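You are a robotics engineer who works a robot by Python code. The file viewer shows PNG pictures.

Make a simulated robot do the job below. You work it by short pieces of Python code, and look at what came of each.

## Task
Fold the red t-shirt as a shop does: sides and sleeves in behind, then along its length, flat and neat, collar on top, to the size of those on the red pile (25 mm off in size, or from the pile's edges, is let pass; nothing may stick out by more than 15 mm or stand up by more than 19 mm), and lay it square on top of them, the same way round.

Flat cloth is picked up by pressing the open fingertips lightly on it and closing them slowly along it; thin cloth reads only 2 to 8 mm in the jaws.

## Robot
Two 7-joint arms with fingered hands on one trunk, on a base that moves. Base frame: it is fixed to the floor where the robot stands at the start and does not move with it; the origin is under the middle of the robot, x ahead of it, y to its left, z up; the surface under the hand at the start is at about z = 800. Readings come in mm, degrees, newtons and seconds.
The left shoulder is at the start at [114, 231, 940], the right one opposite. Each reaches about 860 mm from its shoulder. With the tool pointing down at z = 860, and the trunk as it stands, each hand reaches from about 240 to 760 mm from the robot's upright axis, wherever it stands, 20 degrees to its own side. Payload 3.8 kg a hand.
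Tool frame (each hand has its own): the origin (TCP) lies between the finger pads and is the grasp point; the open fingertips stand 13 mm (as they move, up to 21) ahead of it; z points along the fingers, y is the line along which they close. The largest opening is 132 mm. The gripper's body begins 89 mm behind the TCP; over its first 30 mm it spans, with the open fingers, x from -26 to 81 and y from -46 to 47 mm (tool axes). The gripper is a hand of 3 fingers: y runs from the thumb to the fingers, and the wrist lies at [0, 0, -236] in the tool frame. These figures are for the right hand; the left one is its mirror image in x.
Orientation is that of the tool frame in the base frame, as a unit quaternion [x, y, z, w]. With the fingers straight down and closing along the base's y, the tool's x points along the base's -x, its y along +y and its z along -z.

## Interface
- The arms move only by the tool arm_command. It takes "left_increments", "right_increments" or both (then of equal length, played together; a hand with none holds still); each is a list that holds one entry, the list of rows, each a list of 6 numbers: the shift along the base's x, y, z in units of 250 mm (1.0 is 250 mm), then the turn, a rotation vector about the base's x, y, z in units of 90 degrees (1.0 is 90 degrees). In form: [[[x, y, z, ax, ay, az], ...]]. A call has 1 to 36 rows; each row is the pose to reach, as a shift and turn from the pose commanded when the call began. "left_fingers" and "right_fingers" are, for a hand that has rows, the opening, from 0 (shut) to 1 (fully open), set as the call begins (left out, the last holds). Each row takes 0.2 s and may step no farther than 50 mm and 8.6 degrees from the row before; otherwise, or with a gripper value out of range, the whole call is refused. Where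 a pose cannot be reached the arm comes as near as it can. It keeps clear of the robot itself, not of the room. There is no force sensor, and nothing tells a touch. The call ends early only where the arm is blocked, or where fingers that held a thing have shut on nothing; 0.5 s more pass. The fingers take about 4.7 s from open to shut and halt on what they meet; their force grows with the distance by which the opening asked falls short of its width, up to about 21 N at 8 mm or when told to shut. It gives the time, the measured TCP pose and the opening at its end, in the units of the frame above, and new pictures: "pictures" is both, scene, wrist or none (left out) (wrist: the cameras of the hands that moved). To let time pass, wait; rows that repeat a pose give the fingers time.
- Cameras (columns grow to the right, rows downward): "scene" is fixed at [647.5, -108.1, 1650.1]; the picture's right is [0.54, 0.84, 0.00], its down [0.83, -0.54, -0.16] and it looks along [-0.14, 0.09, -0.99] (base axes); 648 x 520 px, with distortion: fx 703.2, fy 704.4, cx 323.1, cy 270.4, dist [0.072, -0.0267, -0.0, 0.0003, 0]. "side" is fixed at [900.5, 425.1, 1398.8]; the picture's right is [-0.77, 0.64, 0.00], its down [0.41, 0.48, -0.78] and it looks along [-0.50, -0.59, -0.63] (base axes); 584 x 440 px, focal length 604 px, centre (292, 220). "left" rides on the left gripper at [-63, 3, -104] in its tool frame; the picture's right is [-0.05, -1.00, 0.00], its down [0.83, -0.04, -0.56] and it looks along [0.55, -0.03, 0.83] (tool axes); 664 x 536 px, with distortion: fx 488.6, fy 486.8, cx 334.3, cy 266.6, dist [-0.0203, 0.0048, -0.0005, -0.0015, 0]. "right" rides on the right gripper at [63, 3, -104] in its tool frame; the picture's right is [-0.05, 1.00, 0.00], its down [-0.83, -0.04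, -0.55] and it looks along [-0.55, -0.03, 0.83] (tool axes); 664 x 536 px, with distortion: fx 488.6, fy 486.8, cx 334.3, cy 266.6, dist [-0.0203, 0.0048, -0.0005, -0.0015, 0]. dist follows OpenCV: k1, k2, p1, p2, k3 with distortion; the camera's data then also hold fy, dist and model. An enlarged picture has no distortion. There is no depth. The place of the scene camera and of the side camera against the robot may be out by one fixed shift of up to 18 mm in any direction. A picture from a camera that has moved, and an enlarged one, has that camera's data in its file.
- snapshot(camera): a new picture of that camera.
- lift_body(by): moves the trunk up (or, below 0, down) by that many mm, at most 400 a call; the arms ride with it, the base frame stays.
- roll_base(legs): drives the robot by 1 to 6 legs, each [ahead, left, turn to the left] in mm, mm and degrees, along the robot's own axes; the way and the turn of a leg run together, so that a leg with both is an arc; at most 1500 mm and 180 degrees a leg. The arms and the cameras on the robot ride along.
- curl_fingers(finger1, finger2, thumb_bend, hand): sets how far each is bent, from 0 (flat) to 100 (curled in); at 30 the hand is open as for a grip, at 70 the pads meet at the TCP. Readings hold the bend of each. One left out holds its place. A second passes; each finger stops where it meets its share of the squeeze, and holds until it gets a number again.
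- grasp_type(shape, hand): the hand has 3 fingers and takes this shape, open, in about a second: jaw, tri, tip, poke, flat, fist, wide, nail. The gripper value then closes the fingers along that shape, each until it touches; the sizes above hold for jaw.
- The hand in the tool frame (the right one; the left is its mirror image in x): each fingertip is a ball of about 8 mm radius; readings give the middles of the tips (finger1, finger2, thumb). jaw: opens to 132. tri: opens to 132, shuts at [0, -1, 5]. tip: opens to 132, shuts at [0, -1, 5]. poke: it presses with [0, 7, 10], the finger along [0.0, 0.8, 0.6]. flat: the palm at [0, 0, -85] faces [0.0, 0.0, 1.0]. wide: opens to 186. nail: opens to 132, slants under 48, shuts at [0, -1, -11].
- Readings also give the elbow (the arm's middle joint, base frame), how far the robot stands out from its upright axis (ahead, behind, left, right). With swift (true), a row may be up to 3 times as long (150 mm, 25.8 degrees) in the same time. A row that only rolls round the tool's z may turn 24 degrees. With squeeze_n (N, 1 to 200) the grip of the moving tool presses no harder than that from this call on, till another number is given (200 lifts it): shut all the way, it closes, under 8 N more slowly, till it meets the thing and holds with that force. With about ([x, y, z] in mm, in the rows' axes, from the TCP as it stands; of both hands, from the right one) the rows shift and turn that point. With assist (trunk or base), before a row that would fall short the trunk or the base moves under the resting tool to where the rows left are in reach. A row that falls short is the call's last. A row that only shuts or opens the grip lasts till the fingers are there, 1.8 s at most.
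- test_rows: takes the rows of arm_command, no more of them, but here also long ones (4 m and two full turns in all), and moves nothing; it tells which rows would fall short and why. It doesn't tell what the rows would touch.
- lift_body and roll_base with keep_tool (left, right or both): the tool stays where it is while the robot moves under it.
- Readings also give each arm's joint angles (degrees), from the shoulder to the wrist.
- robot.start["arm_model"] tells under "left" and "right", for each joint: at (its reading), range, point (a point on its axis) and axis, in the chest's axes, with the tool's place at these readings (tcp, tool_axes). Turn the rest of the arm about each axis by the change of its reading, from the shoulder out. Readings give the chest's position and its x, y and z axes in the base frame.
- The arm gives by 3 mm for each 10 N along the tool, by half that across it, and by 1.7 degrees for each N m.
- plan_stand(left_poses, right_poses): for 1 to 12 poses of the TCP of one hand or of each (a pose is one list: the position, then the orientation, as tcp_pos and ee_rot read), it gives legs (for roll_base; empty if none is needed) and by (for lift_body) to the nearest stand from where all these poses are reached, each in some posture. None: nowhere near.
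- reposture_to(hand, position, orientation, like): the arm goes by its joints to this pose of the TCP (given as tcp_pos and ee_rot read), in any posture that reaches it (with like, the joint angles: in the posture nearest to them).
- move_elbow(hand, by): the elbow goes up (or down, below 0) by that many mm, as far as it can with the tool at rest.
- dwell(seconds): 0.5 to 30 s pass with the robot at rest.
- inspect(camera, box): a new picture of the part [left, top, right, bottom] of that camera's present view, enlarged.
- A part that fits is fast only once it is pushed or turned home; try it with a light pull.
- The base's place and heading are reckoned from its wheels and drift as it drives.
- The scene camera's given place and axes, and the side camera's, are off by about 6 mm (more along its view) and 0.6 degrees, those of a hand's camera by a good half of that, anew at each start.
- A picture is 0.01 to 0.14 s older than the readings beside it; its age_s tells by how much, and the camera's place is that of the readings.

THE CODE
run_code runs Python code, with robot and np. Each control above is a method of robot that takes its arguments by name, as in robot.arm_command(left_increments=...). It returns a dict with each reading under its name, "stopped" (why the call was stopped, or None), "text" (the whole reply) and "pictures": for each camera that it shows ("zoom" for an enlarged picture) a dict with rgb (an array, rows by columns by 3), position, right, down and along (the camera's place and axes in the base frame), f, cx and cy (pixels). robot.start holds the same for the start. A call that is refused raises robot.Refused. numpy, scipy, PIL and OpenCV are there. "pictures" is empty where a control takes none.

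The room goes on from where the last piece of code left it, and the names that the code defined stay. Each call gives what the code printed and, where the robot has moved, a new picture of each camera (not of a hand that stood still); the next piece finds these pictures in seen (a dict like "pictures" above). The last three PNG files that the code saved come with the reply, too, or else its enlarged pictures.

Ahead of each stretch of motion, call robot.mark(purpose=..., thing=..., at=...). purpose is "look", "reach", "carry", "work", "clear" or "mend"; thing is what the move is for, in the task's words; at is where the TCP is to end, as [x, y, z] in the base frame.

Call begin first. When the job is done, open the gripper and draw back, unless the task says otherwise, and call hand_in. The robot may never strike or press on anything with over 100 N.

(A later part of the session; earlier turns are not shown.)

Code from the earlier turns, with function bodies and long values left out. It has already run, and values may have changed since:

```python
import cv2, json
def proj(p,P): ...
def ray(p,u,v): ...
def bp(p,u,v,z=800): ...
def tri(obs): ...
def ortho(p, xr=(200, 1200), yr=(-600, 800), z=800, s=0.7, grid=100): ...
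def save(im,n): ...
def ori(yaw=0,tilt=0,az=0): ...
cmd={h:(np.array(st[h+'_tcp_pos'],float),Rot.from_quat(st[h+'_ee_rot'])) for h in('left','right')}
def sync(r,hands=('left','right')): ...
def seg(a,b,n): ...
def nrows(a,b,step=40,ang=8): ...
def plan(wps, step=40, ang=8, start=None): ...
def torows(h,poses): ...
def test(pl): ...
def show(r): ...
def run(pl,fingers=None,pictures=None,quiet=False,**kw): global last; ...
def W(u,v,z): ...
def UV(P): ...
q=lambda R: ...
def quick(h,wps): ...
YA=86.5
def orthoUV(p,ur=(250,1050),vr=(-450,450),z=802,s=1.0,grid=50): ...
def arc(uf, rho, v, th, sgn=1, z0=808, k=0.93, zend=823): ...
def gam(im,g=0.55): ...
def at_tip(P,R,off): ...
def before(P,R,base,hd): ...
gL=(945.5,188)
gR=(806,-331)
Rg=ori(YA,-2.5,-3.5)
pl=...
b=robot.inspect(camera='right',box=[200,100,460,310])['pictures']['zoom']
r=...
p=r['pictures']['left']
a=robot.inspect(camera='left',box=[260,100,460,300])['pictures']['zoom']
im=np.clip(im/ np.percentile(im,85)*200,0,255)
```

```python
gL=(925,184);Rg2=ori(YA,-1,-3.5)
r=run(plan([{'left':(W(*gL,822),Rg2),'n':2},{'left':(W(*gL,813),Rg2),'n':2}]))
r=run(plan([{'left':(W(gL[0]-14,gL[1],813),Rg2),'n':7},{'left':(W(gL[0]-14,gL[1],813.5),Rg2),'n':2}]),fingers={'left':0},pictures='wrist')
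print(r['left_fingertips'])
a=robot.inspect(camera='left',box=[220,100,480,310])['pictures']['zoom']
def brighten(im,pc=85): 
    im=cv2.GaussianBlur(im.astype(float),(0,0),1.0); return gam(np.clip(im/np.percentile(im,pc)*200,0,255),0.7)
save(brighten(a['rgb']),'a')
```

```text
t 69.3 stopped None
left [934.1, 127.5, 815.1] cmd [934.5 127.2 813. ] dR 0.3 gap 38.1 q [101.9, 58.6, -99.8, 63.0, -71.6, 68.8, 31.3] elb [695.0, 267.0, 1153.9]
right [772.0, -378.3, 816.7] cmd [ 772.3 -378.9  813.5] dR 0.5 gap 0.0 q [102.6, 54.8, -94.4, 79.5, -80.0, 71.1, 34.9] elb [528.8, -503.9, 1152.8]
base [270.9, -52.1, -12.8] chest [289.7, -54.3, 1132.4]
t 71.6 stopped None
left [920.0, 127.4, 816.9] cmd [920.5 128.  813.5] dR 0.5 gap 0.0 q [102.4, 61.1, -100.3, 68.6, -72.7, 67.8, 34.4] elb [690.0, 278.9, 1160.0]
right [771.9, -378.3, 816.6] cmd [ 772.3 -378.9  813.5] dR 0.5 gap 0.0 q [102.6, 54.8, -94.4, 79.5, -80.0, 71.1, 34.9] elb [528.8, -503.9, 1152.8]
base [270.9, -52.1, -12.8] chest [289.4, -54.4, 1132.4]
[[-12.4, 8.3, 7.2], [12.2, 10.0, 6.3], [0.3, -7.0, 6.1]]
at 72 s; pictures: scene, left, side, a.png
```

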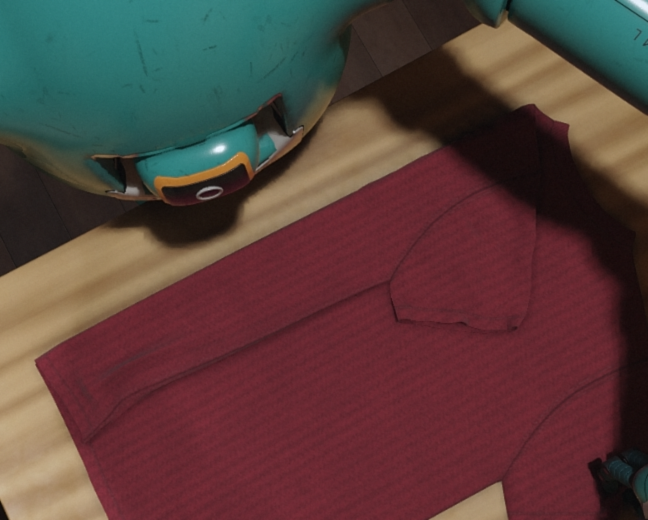

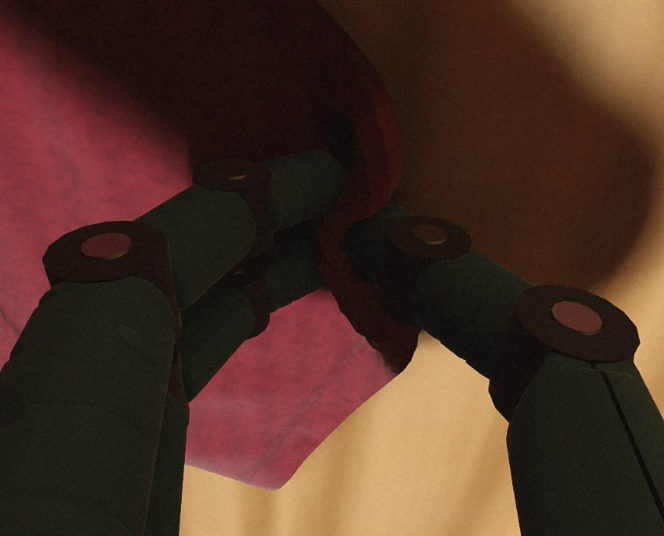

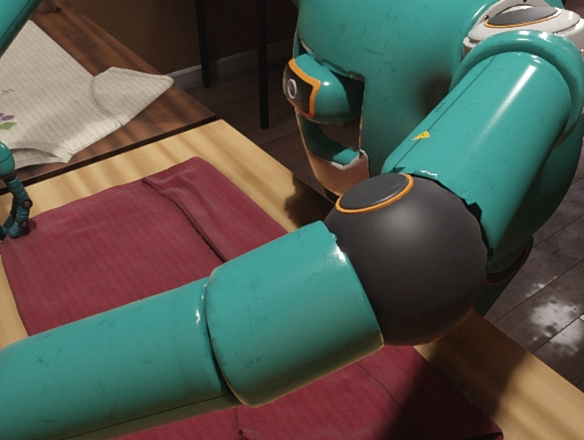

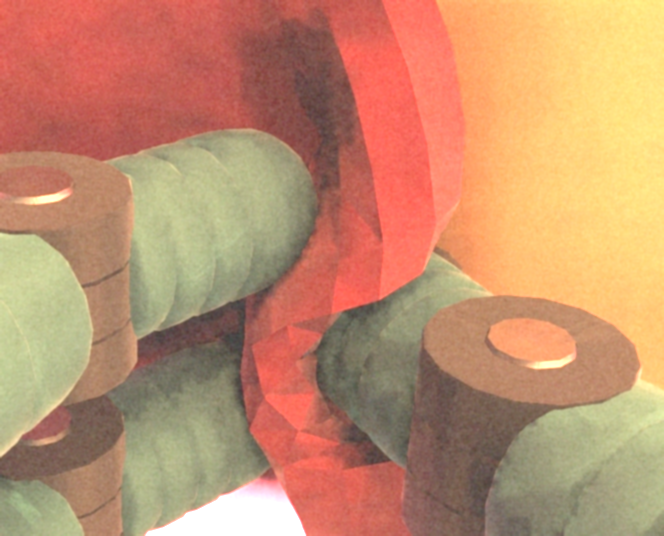

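```python
robot.mark(purpose='work',thing='red t-shirt, fold far side and sleeve in',at=[float(v) for v in W(580,184,828)])
ufL,rL,ufR,rR=745,166,728,66
def farL(t,k=0.92): return (arc(ufL,rL,184,t,sgn=-1,k=k,zend=824 if t<90 else 829),ori(YA,-1+21*t/180,-3.5))
def farR(t): return (arc(ufR,rR,-331,t,sgn=-1,z0=813,k=0.97,zend=822 if t<90 else 826),ori(YA,-2.5+32.5*t/180,-3.5))
ths=[0,7,15,22.5,30,37.5,45,52.5,60]
pl={'left':[farL(t) for t in ths],'right':[farR(t) for t in ths]}
t=robot.test_rows(**{h+'_increments':torows(h,pl[h]) for h in pl}); print(t['text'])
if 'every row is in reach' in t['text']:
    r=run(pl); print(r['left_fingertips'],r['right_fingertips'])
```

```text
every row is in reach
left fingertips at the last pose, as now bent (base frame): [[825.0, 146.0, 934.0], [821.0, 122.0, 935.0], [839.0, 133.0, 937.0]]
right fingertips at the last pose, as now bent (base frame): [[732.0, -388.0, 863.0], [734.0, -364.0, 862.0], [746.0, -377.0, 865.0]]
t 73.9 stopped None
left [831.2, 133.0, 942.1] cmd [831.7 133.5 941.4] dR 0.4 gap 0.0 q [118.5, 82.5, -100.8, 106.0, -80.1, 72.0, 54.8] elb [624.0, 362.1, 1243.0]
right [737.9, -376.4, 869.1] cmd [ 738.5 -376.8  868.7] dR 0.2 gap 0.0 q [107.9, 68.2, -95.3, 103.3, -89.2, 65.3, 49.0] elb [478.0, -546.0, 1197.1]
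base [270.8, -52.0, -12.8] chest [290.2, -54.5, 1132.7]
[[-12.1, 7.5, 6.1], [12.5, 8.3, 6.2], [-0.1, -4.5, 4.6]] [[11.6, 6.1, 4.6], [-12.0, 5.3, 6.5], [0.1, -6.3, 4.8]]
at 74 s; pictures: scene, right, left, side
```

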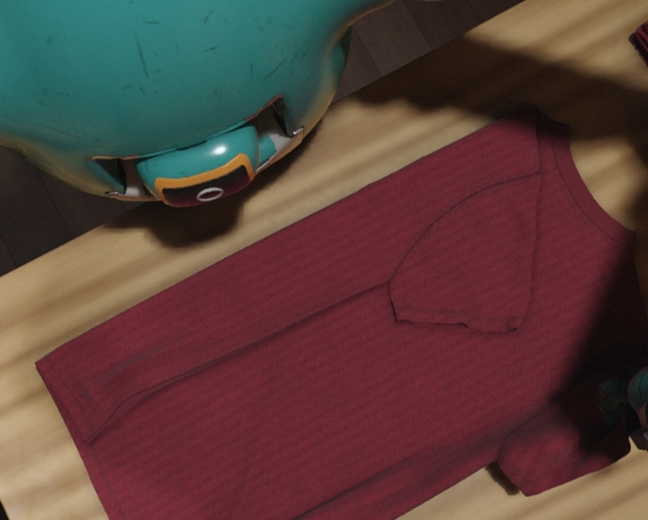

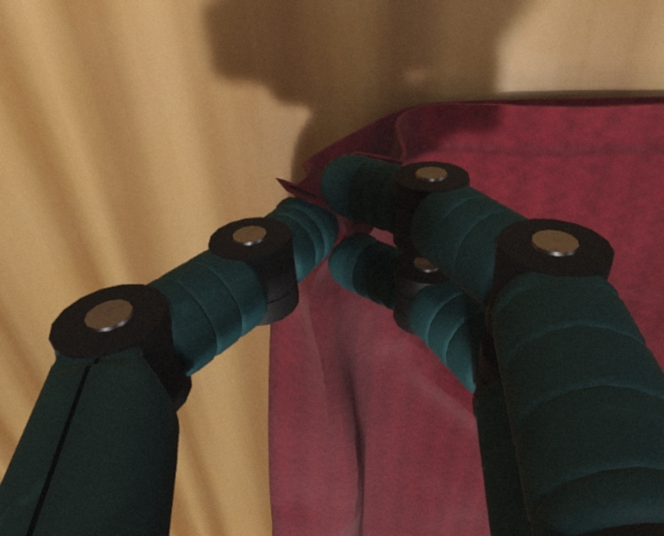

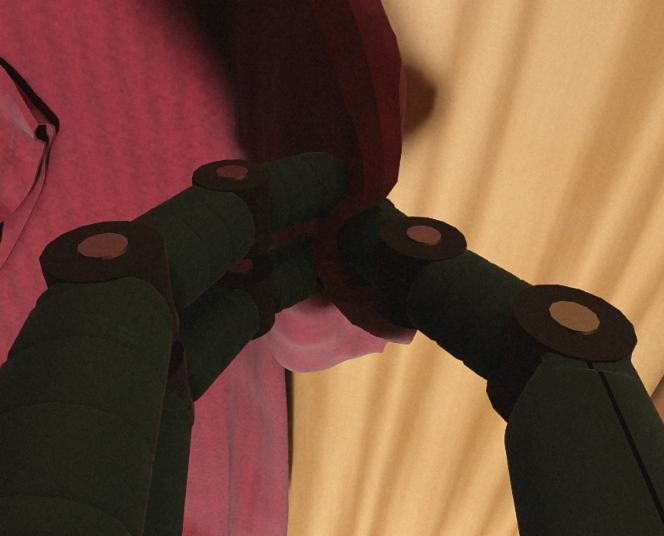

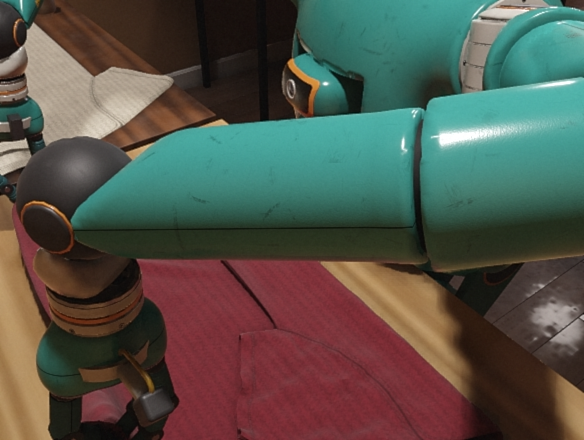

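```python
r=robot.roll_base(legs=[[-119,-20,6.8]],keep_tool='both'); last=r; show(r); print([l for l in r['text'].split('\n') if 'reach' in l or 'short' in l]); sync(r)
ths=np.arange(67.5,136,7.5)
pl={'left':[farL(t,0.9) for t in ths],'right':[farR(t) for t in ths]}
t=robot.test_rows(**{h+'_increments':torows(h,pl[h]) for h in pl}); print(t['text'])
if 'every row is in reach' in t['text']:
    r=run(pl); print(r['left_fingertips'],r['right_fingertips'])
    save(gam(orthoUV(robot.snapshot(camera='scene')['pictures']['scene'],ur=(400,900)),0.7),'c')
```

```text
t 77.7 stopped None
left [829.5, 136.5, 941.4] cmd [831.7 133.5 941.4] dR 0.4 gap 0.0 q [114.8, 53.9, -97.4, 59.6, -72.8, 76.4, 30.2] elb [539.9, 275.0, 1209.0]
right [737.6, -374.7, 868.6] cmd [ 738.5 -376.8  868.7] dR 0.1 gap 0.0 q [105.3, 61.6, -92.7, 77.3, -83.3, 67.8, 35.5] elb [441.1, -493.0, 1176.1]
base [147.4, -51.5, -5.8] chest [169.0, -51.5, 1131.5]
[]
every row is in reach
left fingertips at the last pose, as now bent (base frame): [[642.0, 157.0, 908.0], [640.0, 133.0, 908.0], [653.0, 144.0, 912.0]]
right fingertips at the last pose, as now bent (base frame): [[657.0, -384.0, 852.0], [658.0, -360.0, 851.0], [669.0, -372.0, 857.0]]
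t 80.3 stopped None
left [647.1, 145.2, 916.1] cmd [646.9 144.8 916.2] dR 0.2 gap 0.0 q [118.8, 81.4, -102.6, 122.7, -95.3, 64.5, 70.2] elb [454.1, 399.2, 1240.8]
right [661.2, -371.7, 858.5] cmd [ 660.9 -372.   858.7] dR 0.3 gap 0.0 q [103.3, 78.3, -96.1, 112.1, -107.8, 55.4, 62.2] elb [370.0, -555.0, 1191.1]
base [147.3, -51.5, -5.8] chest [169.3, -51.6, 1131.4]
[[-12.1, 7.5, 6.1], [12.5, 8.3, 6.2], [-0.1, -4.5, 4.6]] [[11.6, 6.1, 4.6], [-12.0, 5.3, 6.5], [0.1, -6.3, 4.8]]
at 81 s; pictures: scene, right, left, side, c.png
```

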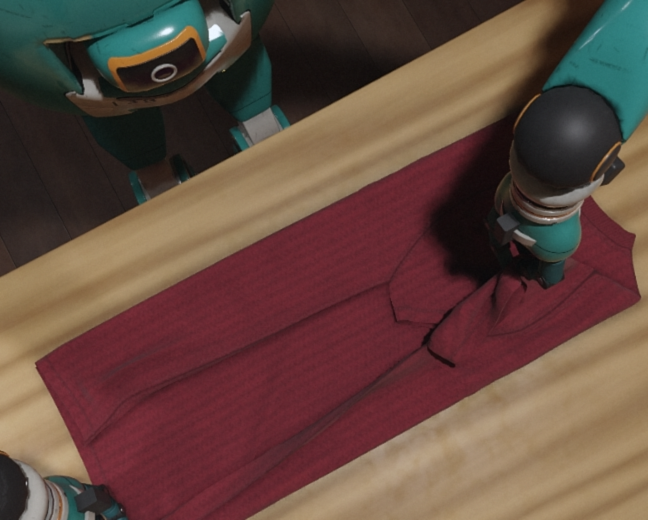

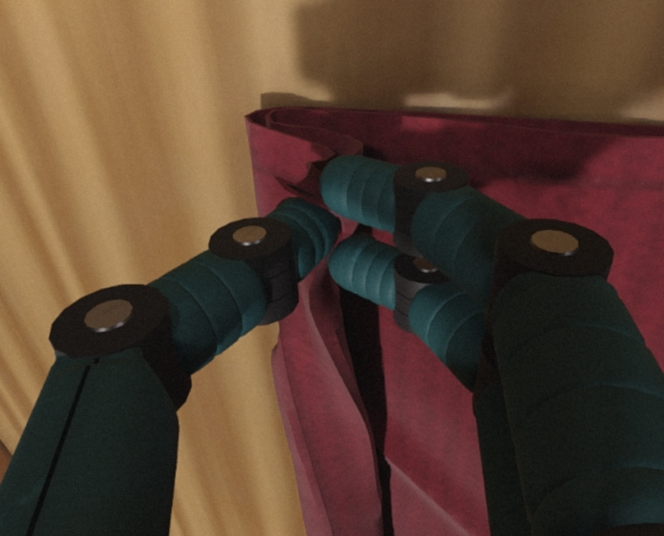

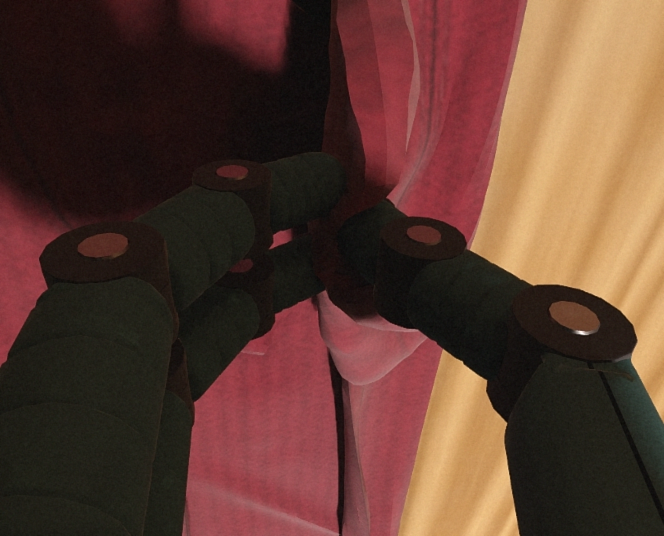

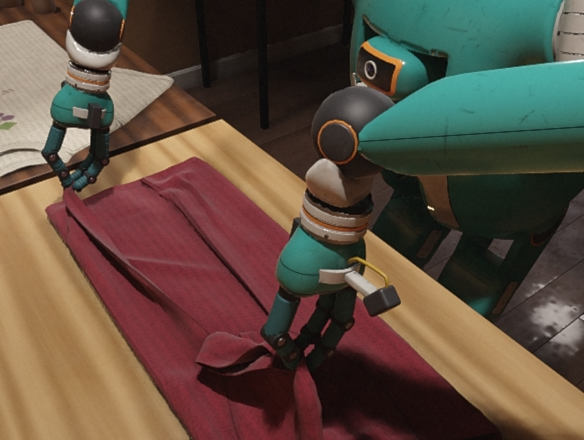

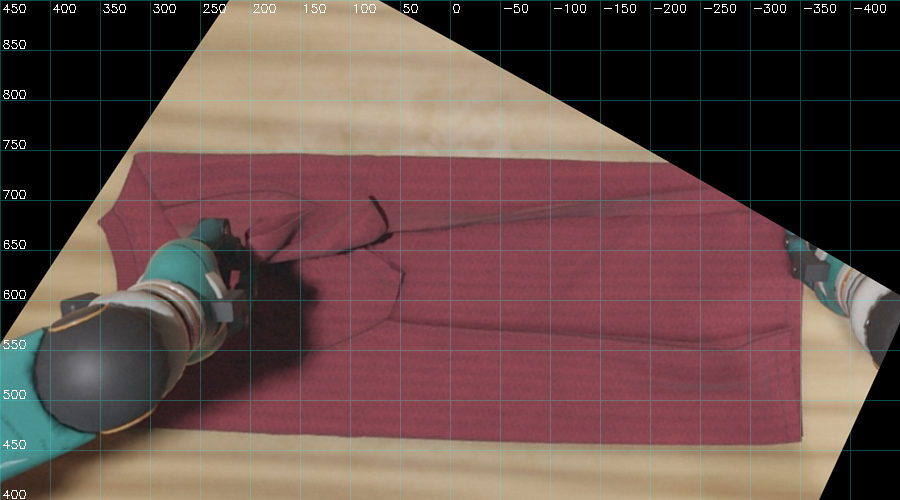

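```python
print(UV(cmd['left'][0]),UV(cmd['right'][0]))
robot.mark(purpose='work',thing='red t-shirt, fold far side and sleeve in',at=[float(v) for v in W(579,184,829)])
ths=np.arange(142.5,181,7.5)
pl={'left':[farL(t,0.9) for t in ths],'right':[farR(t) for t in ths]}
t=robot.test_rows(**{h+'_increments':torows(h,pl[h]) for h in pl}); print(t['text'])
if 'every row is in reach' in t['text']:
    r=run(pl); print(r['left_fingertips'],r['right_fingertips'])
    save(gam(orthoUV(robot.snapshot(camera='scene')['pictures']['scene'],ur=(400,900)),0.7),'c')
```

```text
[636.8 184.  916.2] [ 682.4 -331.   858.7]
every row is in reach
left fingertips at the last pose, as now bent (base frame): [[585.0, 161.0, 821.0], [583.0, 137.0, 821.0], [596.0, 148.0, 826.0]]
right fingertips at the last pose, as now bent (base frame): [[637.0, -382.0, 819.0], [639.0, -358.0, 818.0], [649.0, -371.0, 825.0]]
t 82.7 stopped None
left [589.3, 147.7, 828.8] cmd [589.2 148.3 829.2] dR 0.2 gap 0.0 q [107.5, 80.6, -108.5, 136.5, -124.8, 60.3, 93.4] elb [460.1, 407.1, 1199.9]
right [640.9, -370.5, 826.3] cmd [ 640.6 -370.8  826.3] dR 0.3 gap 0.0 q [95.8, 80.6, -96.4, 121.2, -130.4, 52.3, 78.5] elb [355.0, -569.1, 1168.9]
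base [147.3, -51.5, -5.8] chest [169.7, -51.8, 1130.4]
[[-12.1, 7.5, 6.1], [12.5, 8.3, 6.2], [-0.1, -4.5, 4.6]] [[12.3, 5.5, 4.6], [-12.0, 5.3, 6.5], [0.1, -6.3, 4.8]]
at 83 s; pictures: scene, right, left, side, c.png
```

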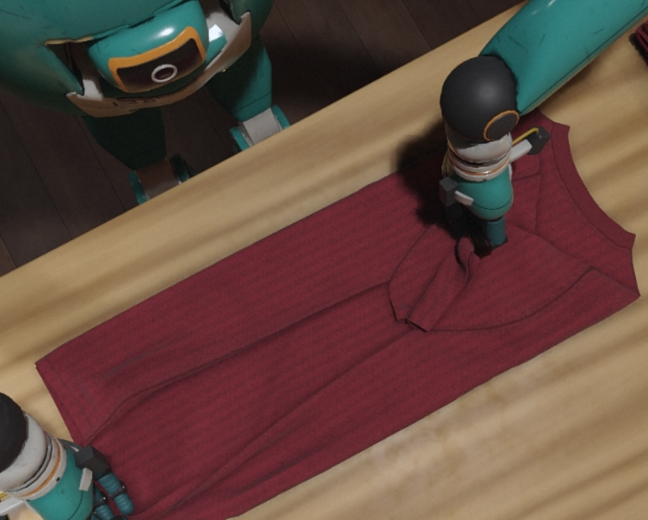

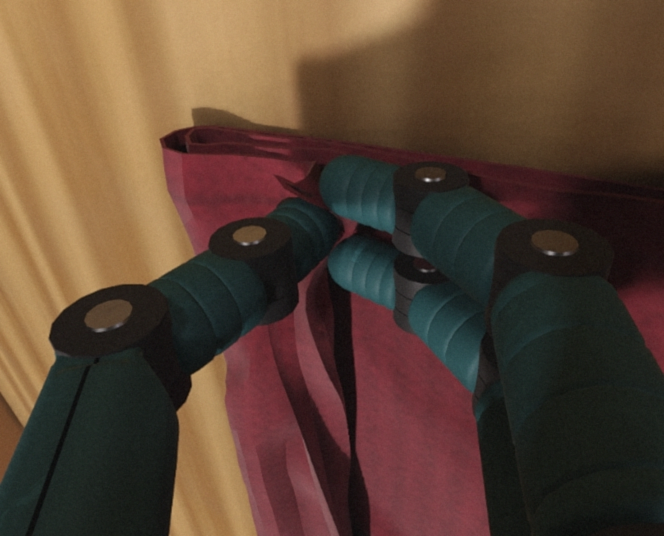

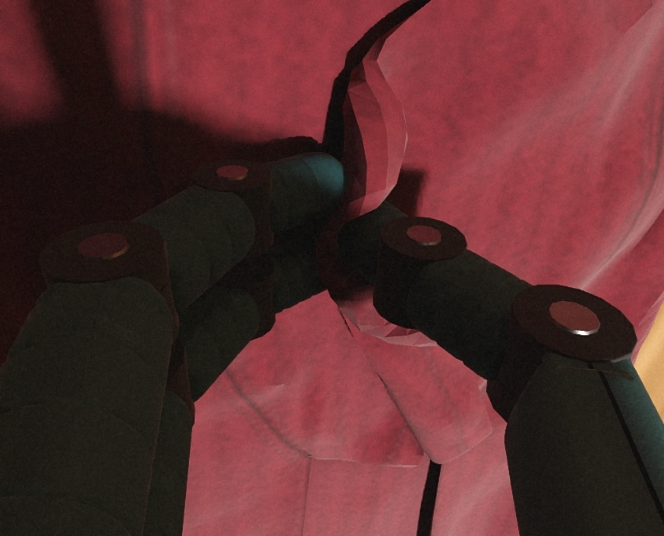

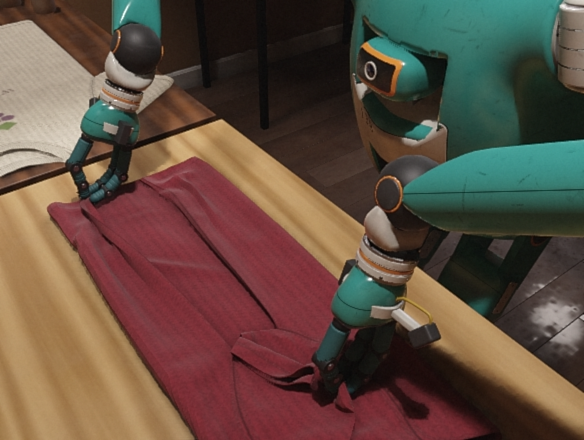

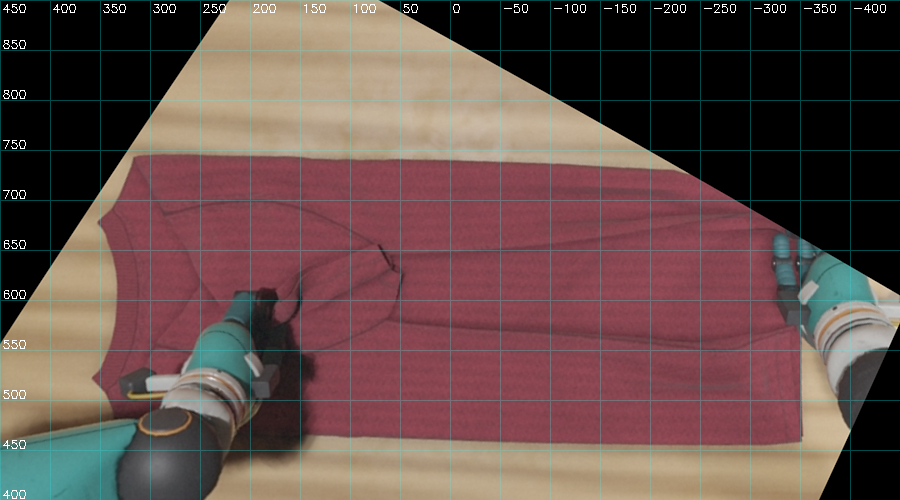

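```python
Rp=seen['right']
for pt in [(162,138),(168,185),(215,330),(226,390),(257,535)]: print(UV(bp(Rp,*pt,806)))
a=robot.inspect(camera='side',box=[30,160,190,320])['pictures']['zoom']
b=robot.inspect(camera='side',box=[210,300,390,440])['pictures']['zoom']
save(gam(a['rgb'],0.6),'a');save(gam(b['rgb'],0.6),'b')
save(gam(orthoUV(seen['side'],ur=(400,850),vr=(-420,200),s=1.5,z=805),0.7),'c')
```

```text
[ 738.1 -343.5  806. ]
[ 741.  -326.1  806. ]
[ 734.8 -260.9  806. ]
[ 737.2 -222.9  806. ]
[742.  -87.8 806. ]
at 84 s; pictures: a.png, b.png, c.png
```

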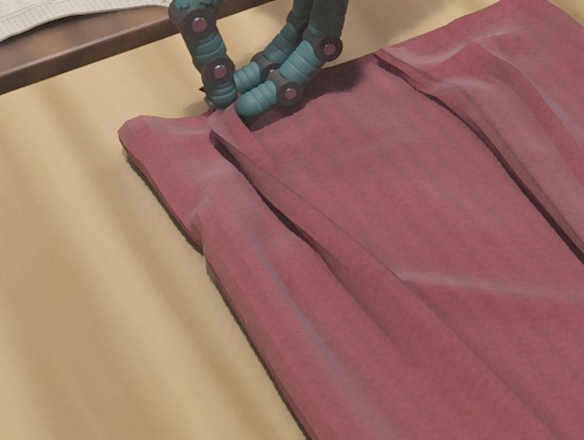

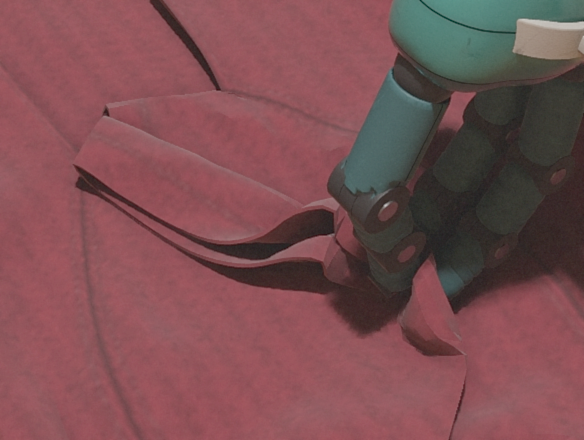

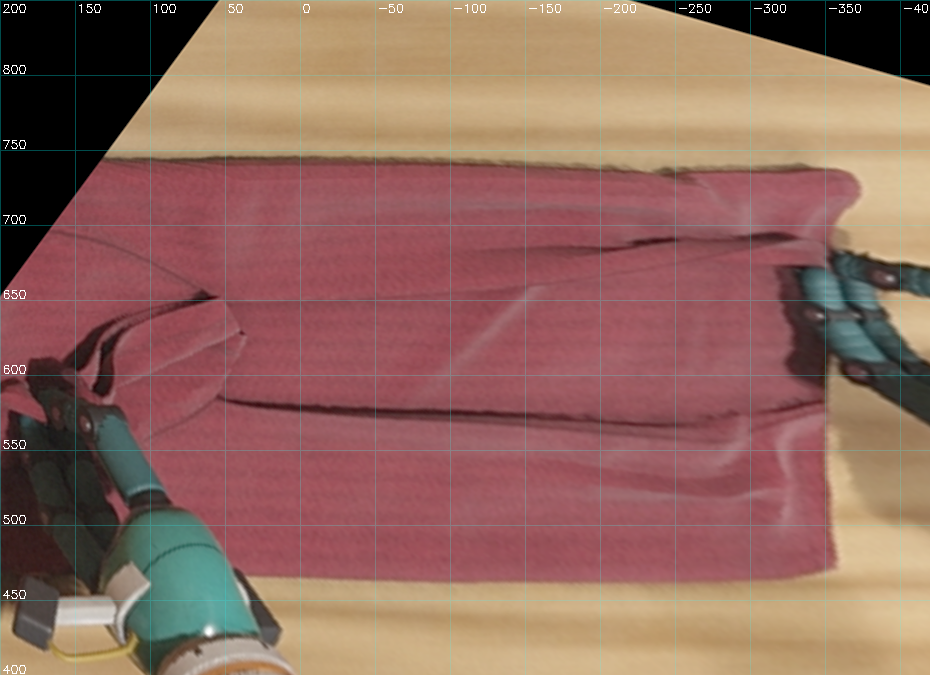

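```python
robot.mark(purpose='clear',thing='red t-shirt, let go of far side',at=[float(v) for v in W(575,184,880)])
pl=plan([{'left':(W(567,184,829),ori(YA,8,-3.5)),'right':(W(650,-331,826),ori(YA,12,-3.5)),'n':6},
         {'left':(W(552,184,850),ori(YA,0,-3.5)),'right':(W(635,-331,846),ori(YA,3,-3.5)),'n':2},
         {'left':(W(575,184,890),ori(YA,0,-3.5)),'right':(W(665,-320,885),ori(YA,0,-3.5)),'n':2}])
t=robot.test_rows(**{h+'_increments':torows(h,pl[h]) for h in pl}); print(t['text'])
if 'every row is in reach' in t['text']:
    r=run(pl,fingers={'left':24/132,'right':24/132})
    a=robot.inspect(camera='side',box=[30,160,210,340])['pictures']['zoom']
    b=robot.inspect(camera='side',box=[210,300,390,440])['pictures']['zoom']
    save(gam(a['rgb'],0.6),'a');save(gam(b['rgb'],0.6),'b')
    save(gam(orthoUV(robot.snapshot(camera='scene')['pictures']['scene'],ur=(420,780),vr=(-380,380),s=1.4,z=805),0.6),'c')
```

```text
every row is in reach
left fingertips at the last pose, as now bent (base frame): [[578.0, 161.0, 884.0], [577.0, 137.0, 884.0], [590.0, 148.0, 885.0]]
right fingertips at the last pose, as now bent (base frame): [[639.0, -371.0, 880.0], [639.0, -347.0, 879.0], [651.0, -360.0, 880.0]]
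t 86.0 stopped None
left [585.5, 148.6, 889.6] cmd [585.2 148.6 890. ] dR 0.2 gap 25.2 q [117.3, 80.3, -104.7, 122.9, -83.1, 67.4, 65.4] elb [457.9, 396.0, 1237.1]
right [644.3, -359.1, 884.8] cmd [ 644.2 -360.   885. ] dR 0.2 gap 24.8 q [109.0, 70.0, -95.6, 95.7, -79.0, 72.9, 43.7] elb [407.9, -521.9, 1204.0]
base [147.3, -51.5, -5.8] chest [168.8, -51.8, 1132.8]
at 86 s; pictures: scene, right, left, side, a.png, b.png, c.png
```

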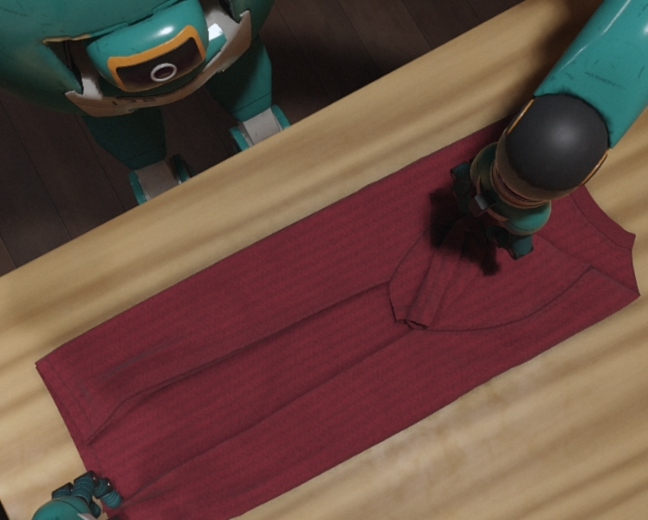

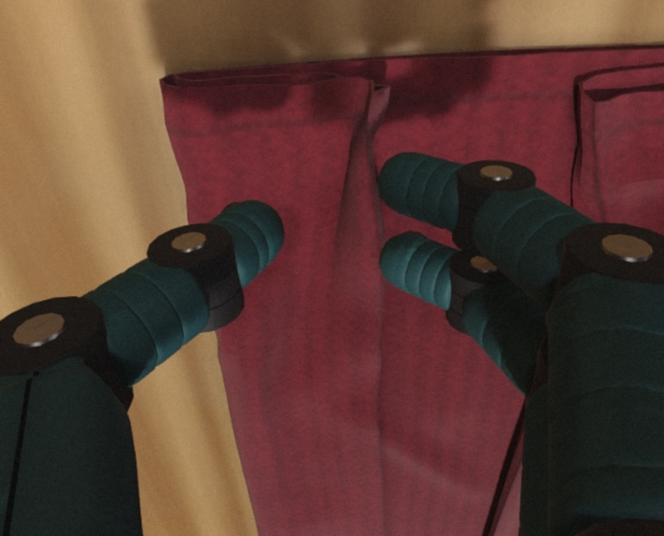

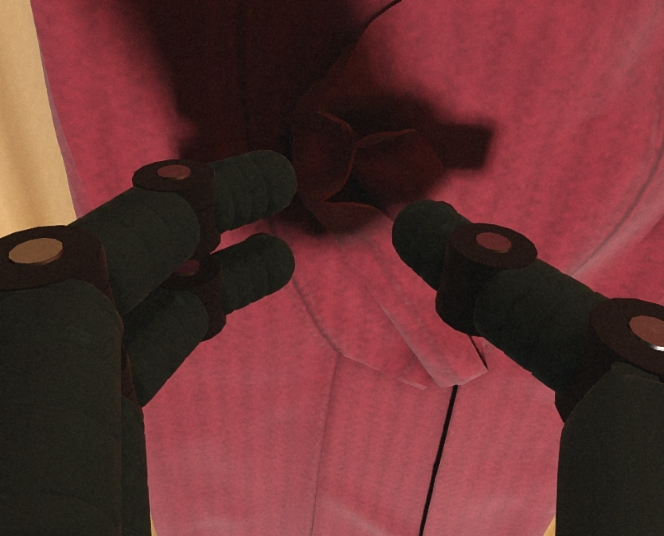

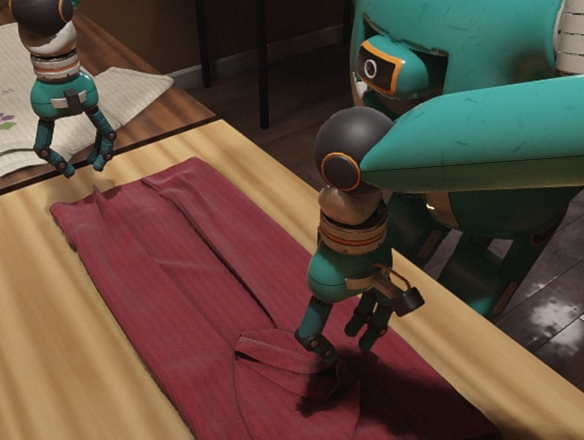

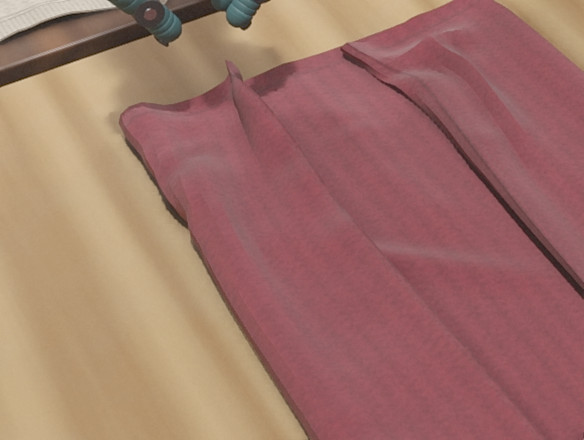

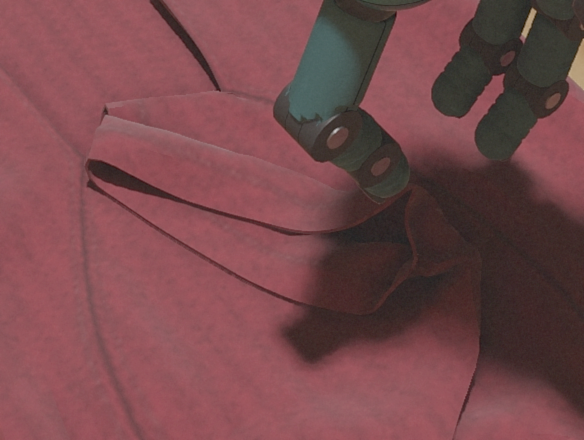

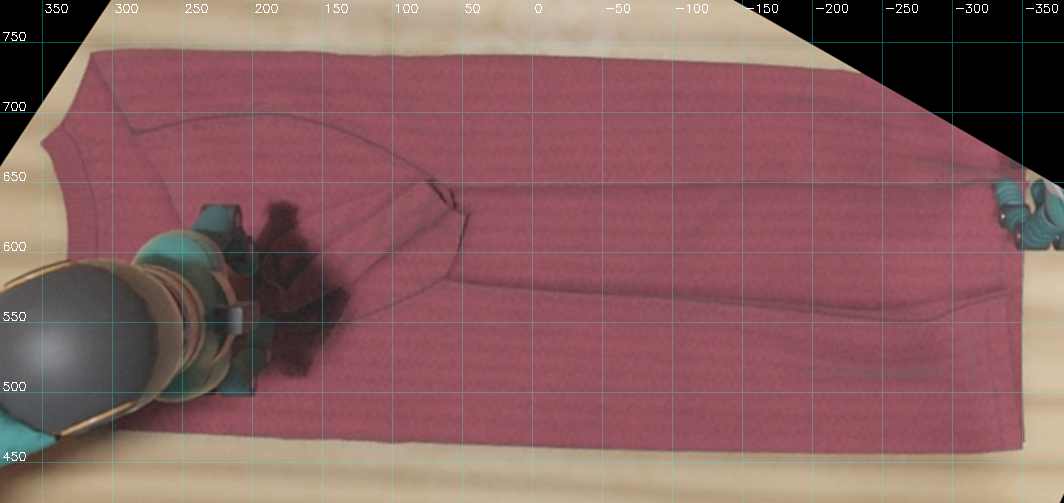

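```python
a=robot.inspect(camera='left',box=[230,40,560,420])['pictures']['zoom']
save(brighten(orthoUV(a,ur=(500,700),vr=(30,260),s=4,z=813,grid=25),75),'a')
b=robot.inspect(camera='side',box=[210,300,390,440])['pictures']['zoom']
save(brighten(orthoUV(b,ur=(500,700),vr=(30,260),s=4,z=813,grid=25),75),'b')
```

```text
at 86 s; pictures: a.png, b.png
```

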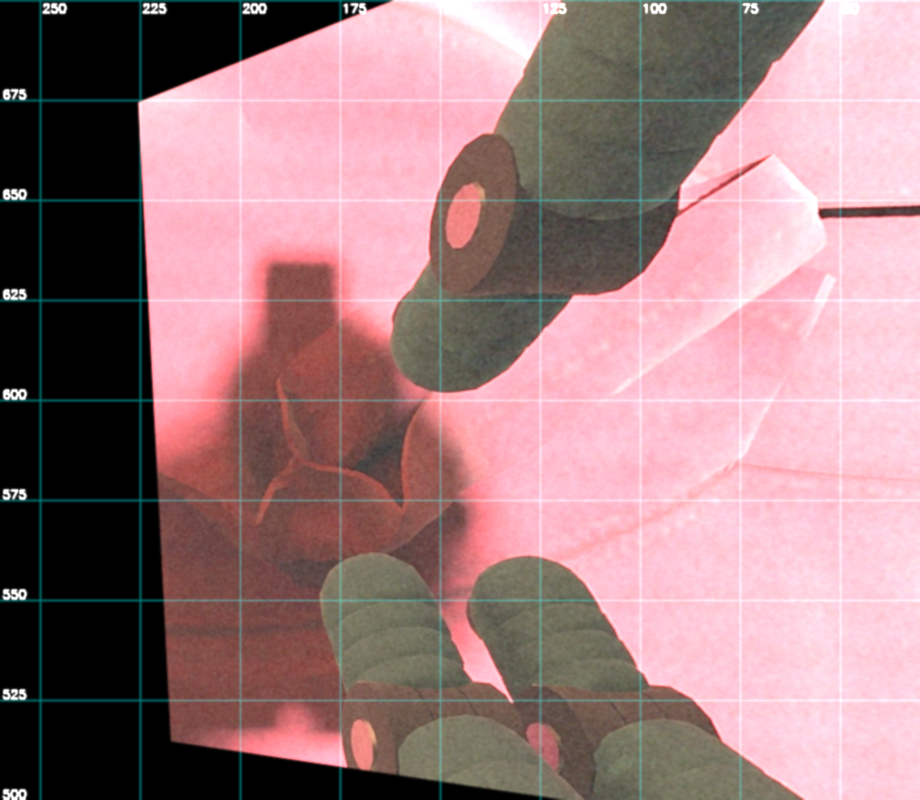

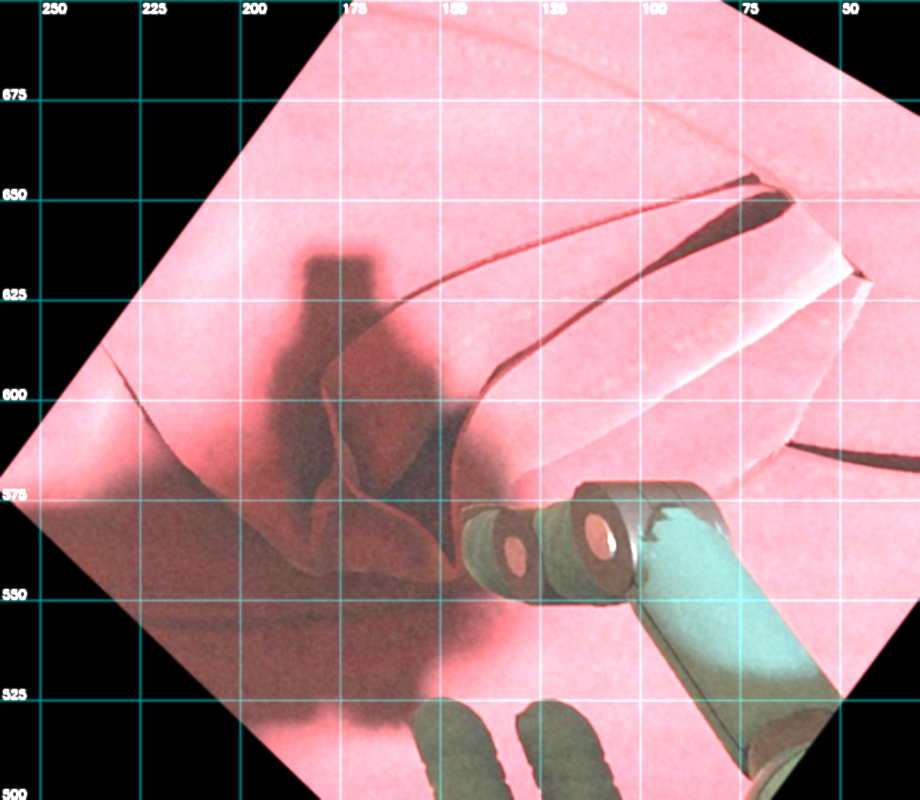

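```python
Rp=seen['right']
print('spike',tri([(Rp,385,85),(seen['side'],96,186)]),UV(bp(Rp,385,85,825)),UV(bp(Rp,362,78,808)),UV(bp(Rp,380,200,808)))
def spread(anchor_uv,dirang,gap,zA,zS):
    # thumb stays on anchor, fingers lie gap+17 along direction (-u turned by dirang)
    sep=gap+17; tilt=-np.degrees(np.arcsin((zS-zA+0.9)/sep))
    R=ori(YA+dirang,tilt,-3.5+dirang)
    return at_tip(W(*anchor_uv,zA),R,[0,-sep/2,4.2])
aL=(638,177);aR=(698,-333)
robot.mark(purpose='work',thing='red t-shirt, smooth far cuff and hem corner',at=[float(v) for v in W(600,155,822)])
up=lambda p,dz:(p[0]+[0,0,dz],p[1])
sL=spread(aL,28,12,816,818.5);sR=spread(aR,0,12,813,814.5)
r=run(plan([{'left':up(sL,25),'right':up(sR,25),'n':5},{'left':up(sL,8),'right':up(sR,8),'n':2},{'left':sL,'right':sR,'n':2}]),fingers={'left':12/132,'right':12/132},pictures='wrist')
print(r['left_fingertips'],r['right_fingertips'])
save(brighten(r['pictures']['left']['rgb'],70),'a')
```

```text
spike (array([ 629.42439642, -384.88583325,  824.99338683]), [4.7421507865229575, 4.74215078652291]) [ 647.1 -344.8  825. ] [ 653.6 -343.5  808. ] [ 647.2 -295.8  808. ]
t 88.3 stopped None
left [635.1, 132.2, 822.2] cmd [635.  132.  821.9] dR 0.1 gap 11.1 q [109.7, 68.7, -106.6, 103.1, -75.5, 61.9, 80.5] elb [503.0, 354.9, 1198.0]
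right [662.5, -374.2, 819.7] cmd [ 662.3 -374.1  818.4] dR 0.2 gap 11.5 q [102.1, 62.8, -96.2, 82.2, -77.4, 71.7, 35.6] elb [434.0, -503.1, 1162.2]
base [147.3, -51.5, -5.8] chest [168.7, -51.8, 1131.7]
[[-11.5, 13.6, 6.4], [12.3, 14.2, 5.1], [-0.3, -15.6, 3.9]] [[11.8, 14.6, 5.3], [-11.5, 14.0, 4.1], [0.6, -15.3, 4.2]]
at 88 s; pictures: scene, right, left, side, a.png
```

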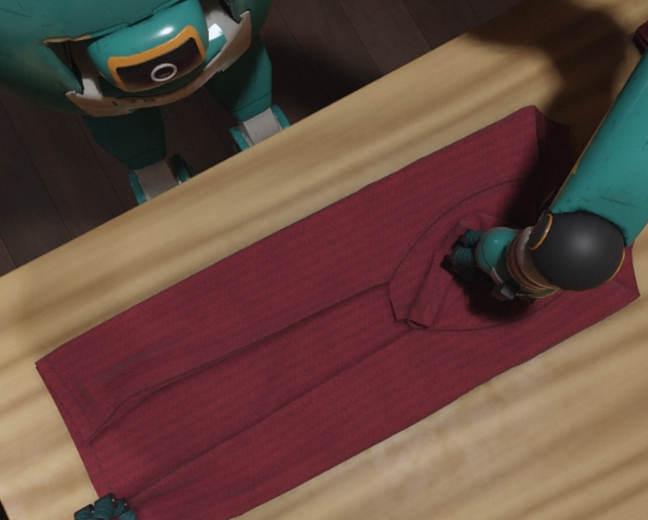

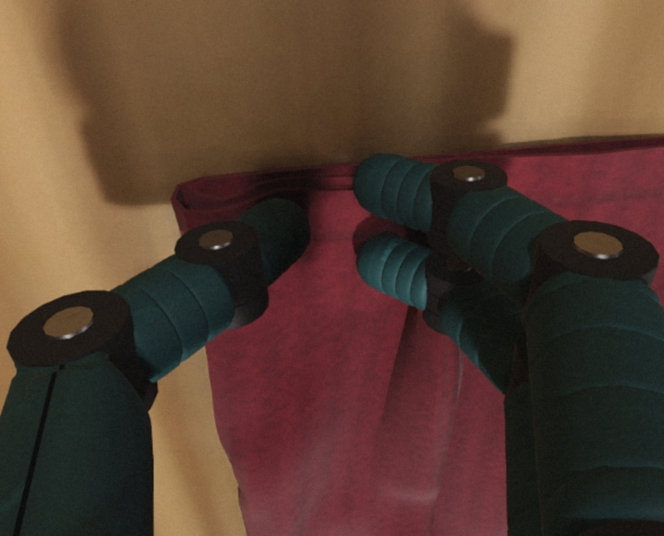

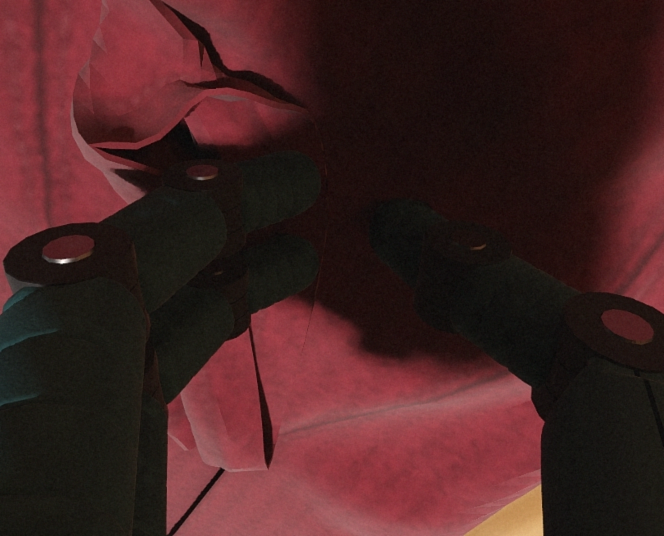

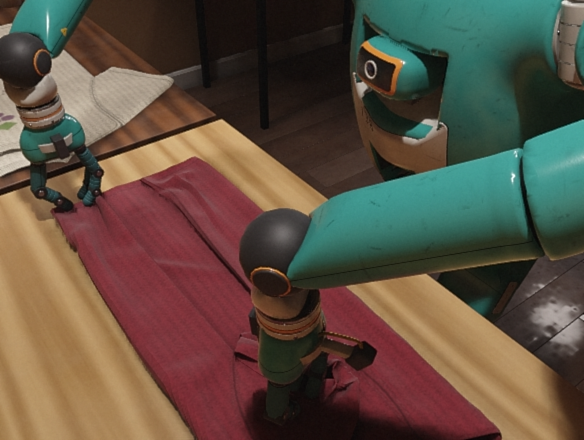

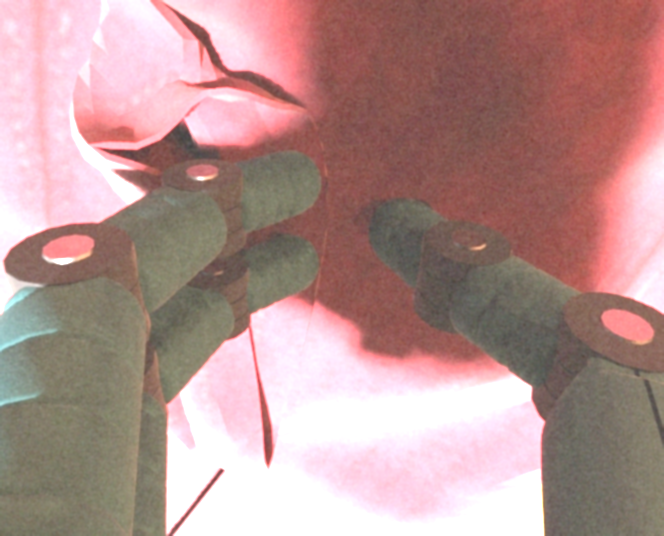

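```python
gapsL=[min(112,12+5.6*(i+1)) for i in range(19)]
gapsR=[min(58,12+5.6*(i+1)) for i in range(19)]
pl={'left':[spread(aL,28,g,815,817.3) for g in gapsL],'right':[spread(aR,0,g,813,815) for g in gapsR]}
r=run(pl,fingers={'left':112/132,'right':58/132},pictures='wrist')
print(r['left_fingertips'],r['right_fingertips'])
b=robot.inspect(camera='side',box=[210,280,410,440])['pictures']['zoom']
save(gam(r['pictures']['left']['rgb'],0.5),'a');save(gam(b['rgb'],0.5),'b')
```

```text
t 92.6 stopped None
left [589.1, 111.0, 821.2] cmd [589.  111.  820.8] dR 0.1 gap 111.7 q [112.2, 69.0, -108.6, 117.7, -88.2, 59.5, 99.2] elb [501.8, 354.0, 1208.0]
right [639.3, -372.3, 819.2] cmd [ 639.1 -372.7  818.6] dR 0.2 gap 26.6 q [102.2, 67.4, -96.8, 91.8, -81.1, 68.4, 41.2] elb [416.1, -521.0, 1169.9]
base [147.3, -51.5, -5.8] chest [168.9, -51.9, 1131.6]
[[-12.0, 64.0, 5.9], [12.3, 63.7, 4.7], [-0.7, -65.3, 4.8]] [[12.4, 19.0, 4.8], [-12.3, 17.5, 4.6], [-0.1, -24.6, 3.7]]
at 93 s; pictures: scene, right, left, side, a.png, b.png
```

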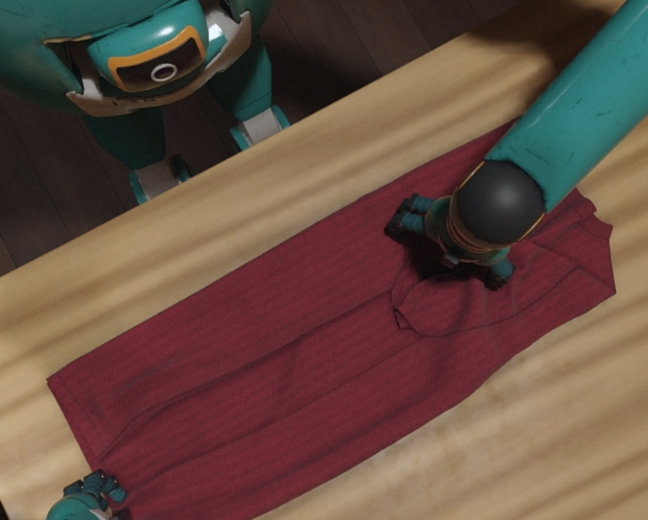

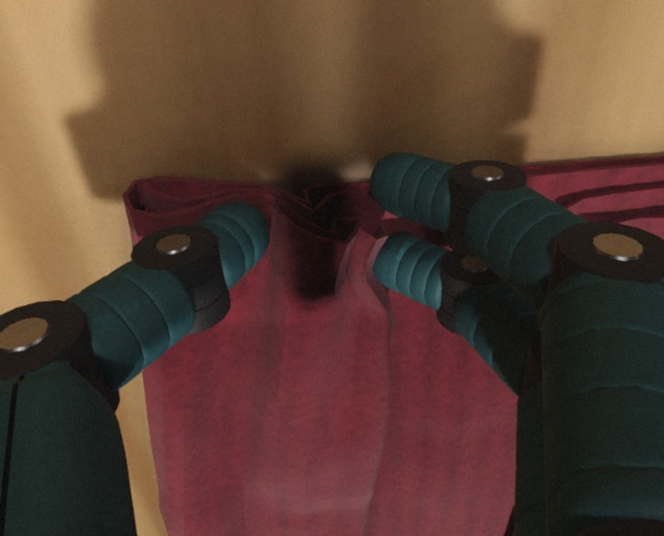

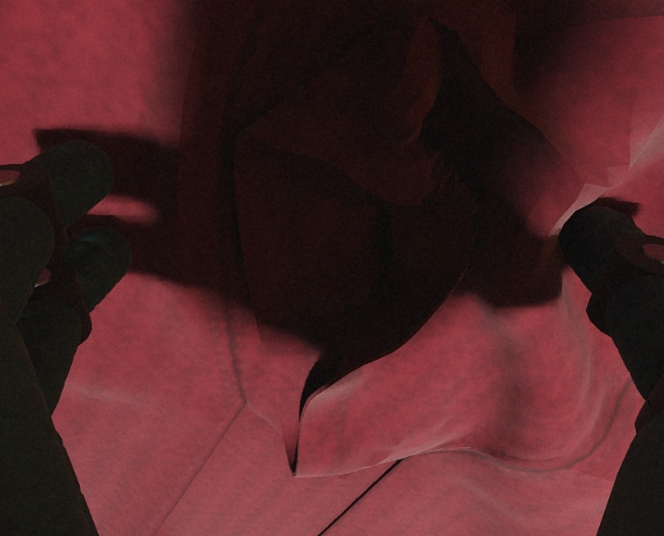

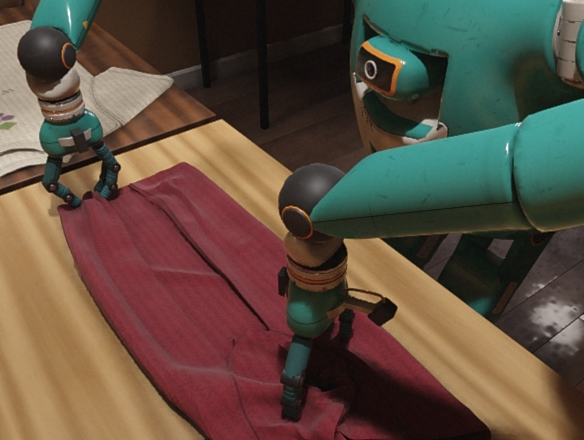

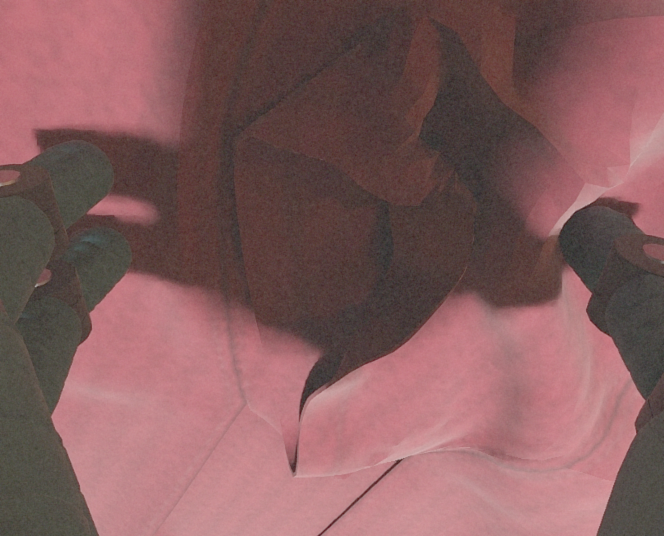

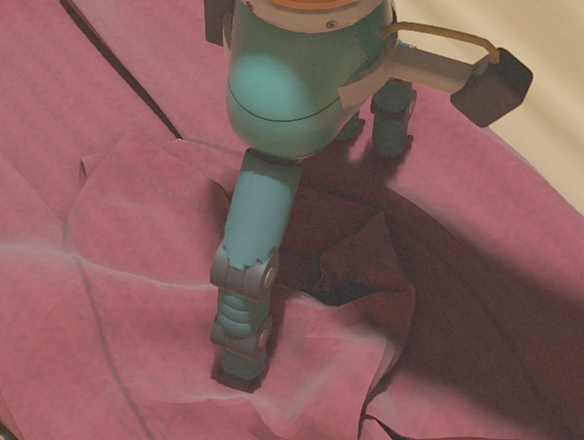

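```python
robot.mark(purpose='mend',thing='red t-shirt, lift off to see the wrinkles',at=[float(v) for v in cmd['left'][0]+[0,0,110]])
pl=plan([{'left':(cmd['left'][0]+[0,0,30],None),'right':(cmd['right'][0]+[0,0,30],None),'n':2},{'left':(W(600,235,930),ori(YA)),'right':(W(640,-350,920),ori(YA)),'n':5}])
r=run(pl,pictures='wrist')
save(gam(orthoUV(robot.snapshot(camera='scene')['pictures']['scene'],ur=(400,820),vr=(-400,400),s=1.3,z=805),0.6),'a')
save(gam(orthoUV(robot.snapshot(camera='side')['pictures']['side'],ur=(400,820),vr=(-400,400),s=1.3,z=805),0.6),'b')
save(gam(r['pictures']['left']['rgb'],0.5),'c')
```

```text
t 94.4 stopped None
left [613.2, 198.5, 930.0] cmd [613.2 197.9 930. ] dR 0.3 gap 112.1 q [120.6, 87.0, -104.0, 116.6, -77.1, 73.2, 52.1] elb [428.0, 419.1, 1246.0]
right [617.4, -388.5, 920.2] cmd [ 617.4 -388.4  920. ] dR 0.2 gap 57.4 q [110.2, 78.3, -92.7, 101.5, -78.1, 77.0, 42.1] elb [372.1, -547.9, 1216.7]
base [147.3, -51.5, -5.8] chest [168.7, -51.8, 1132.2]
at 94 s; pictures: scene, right, left, side, a.png, b.png, c.png
```

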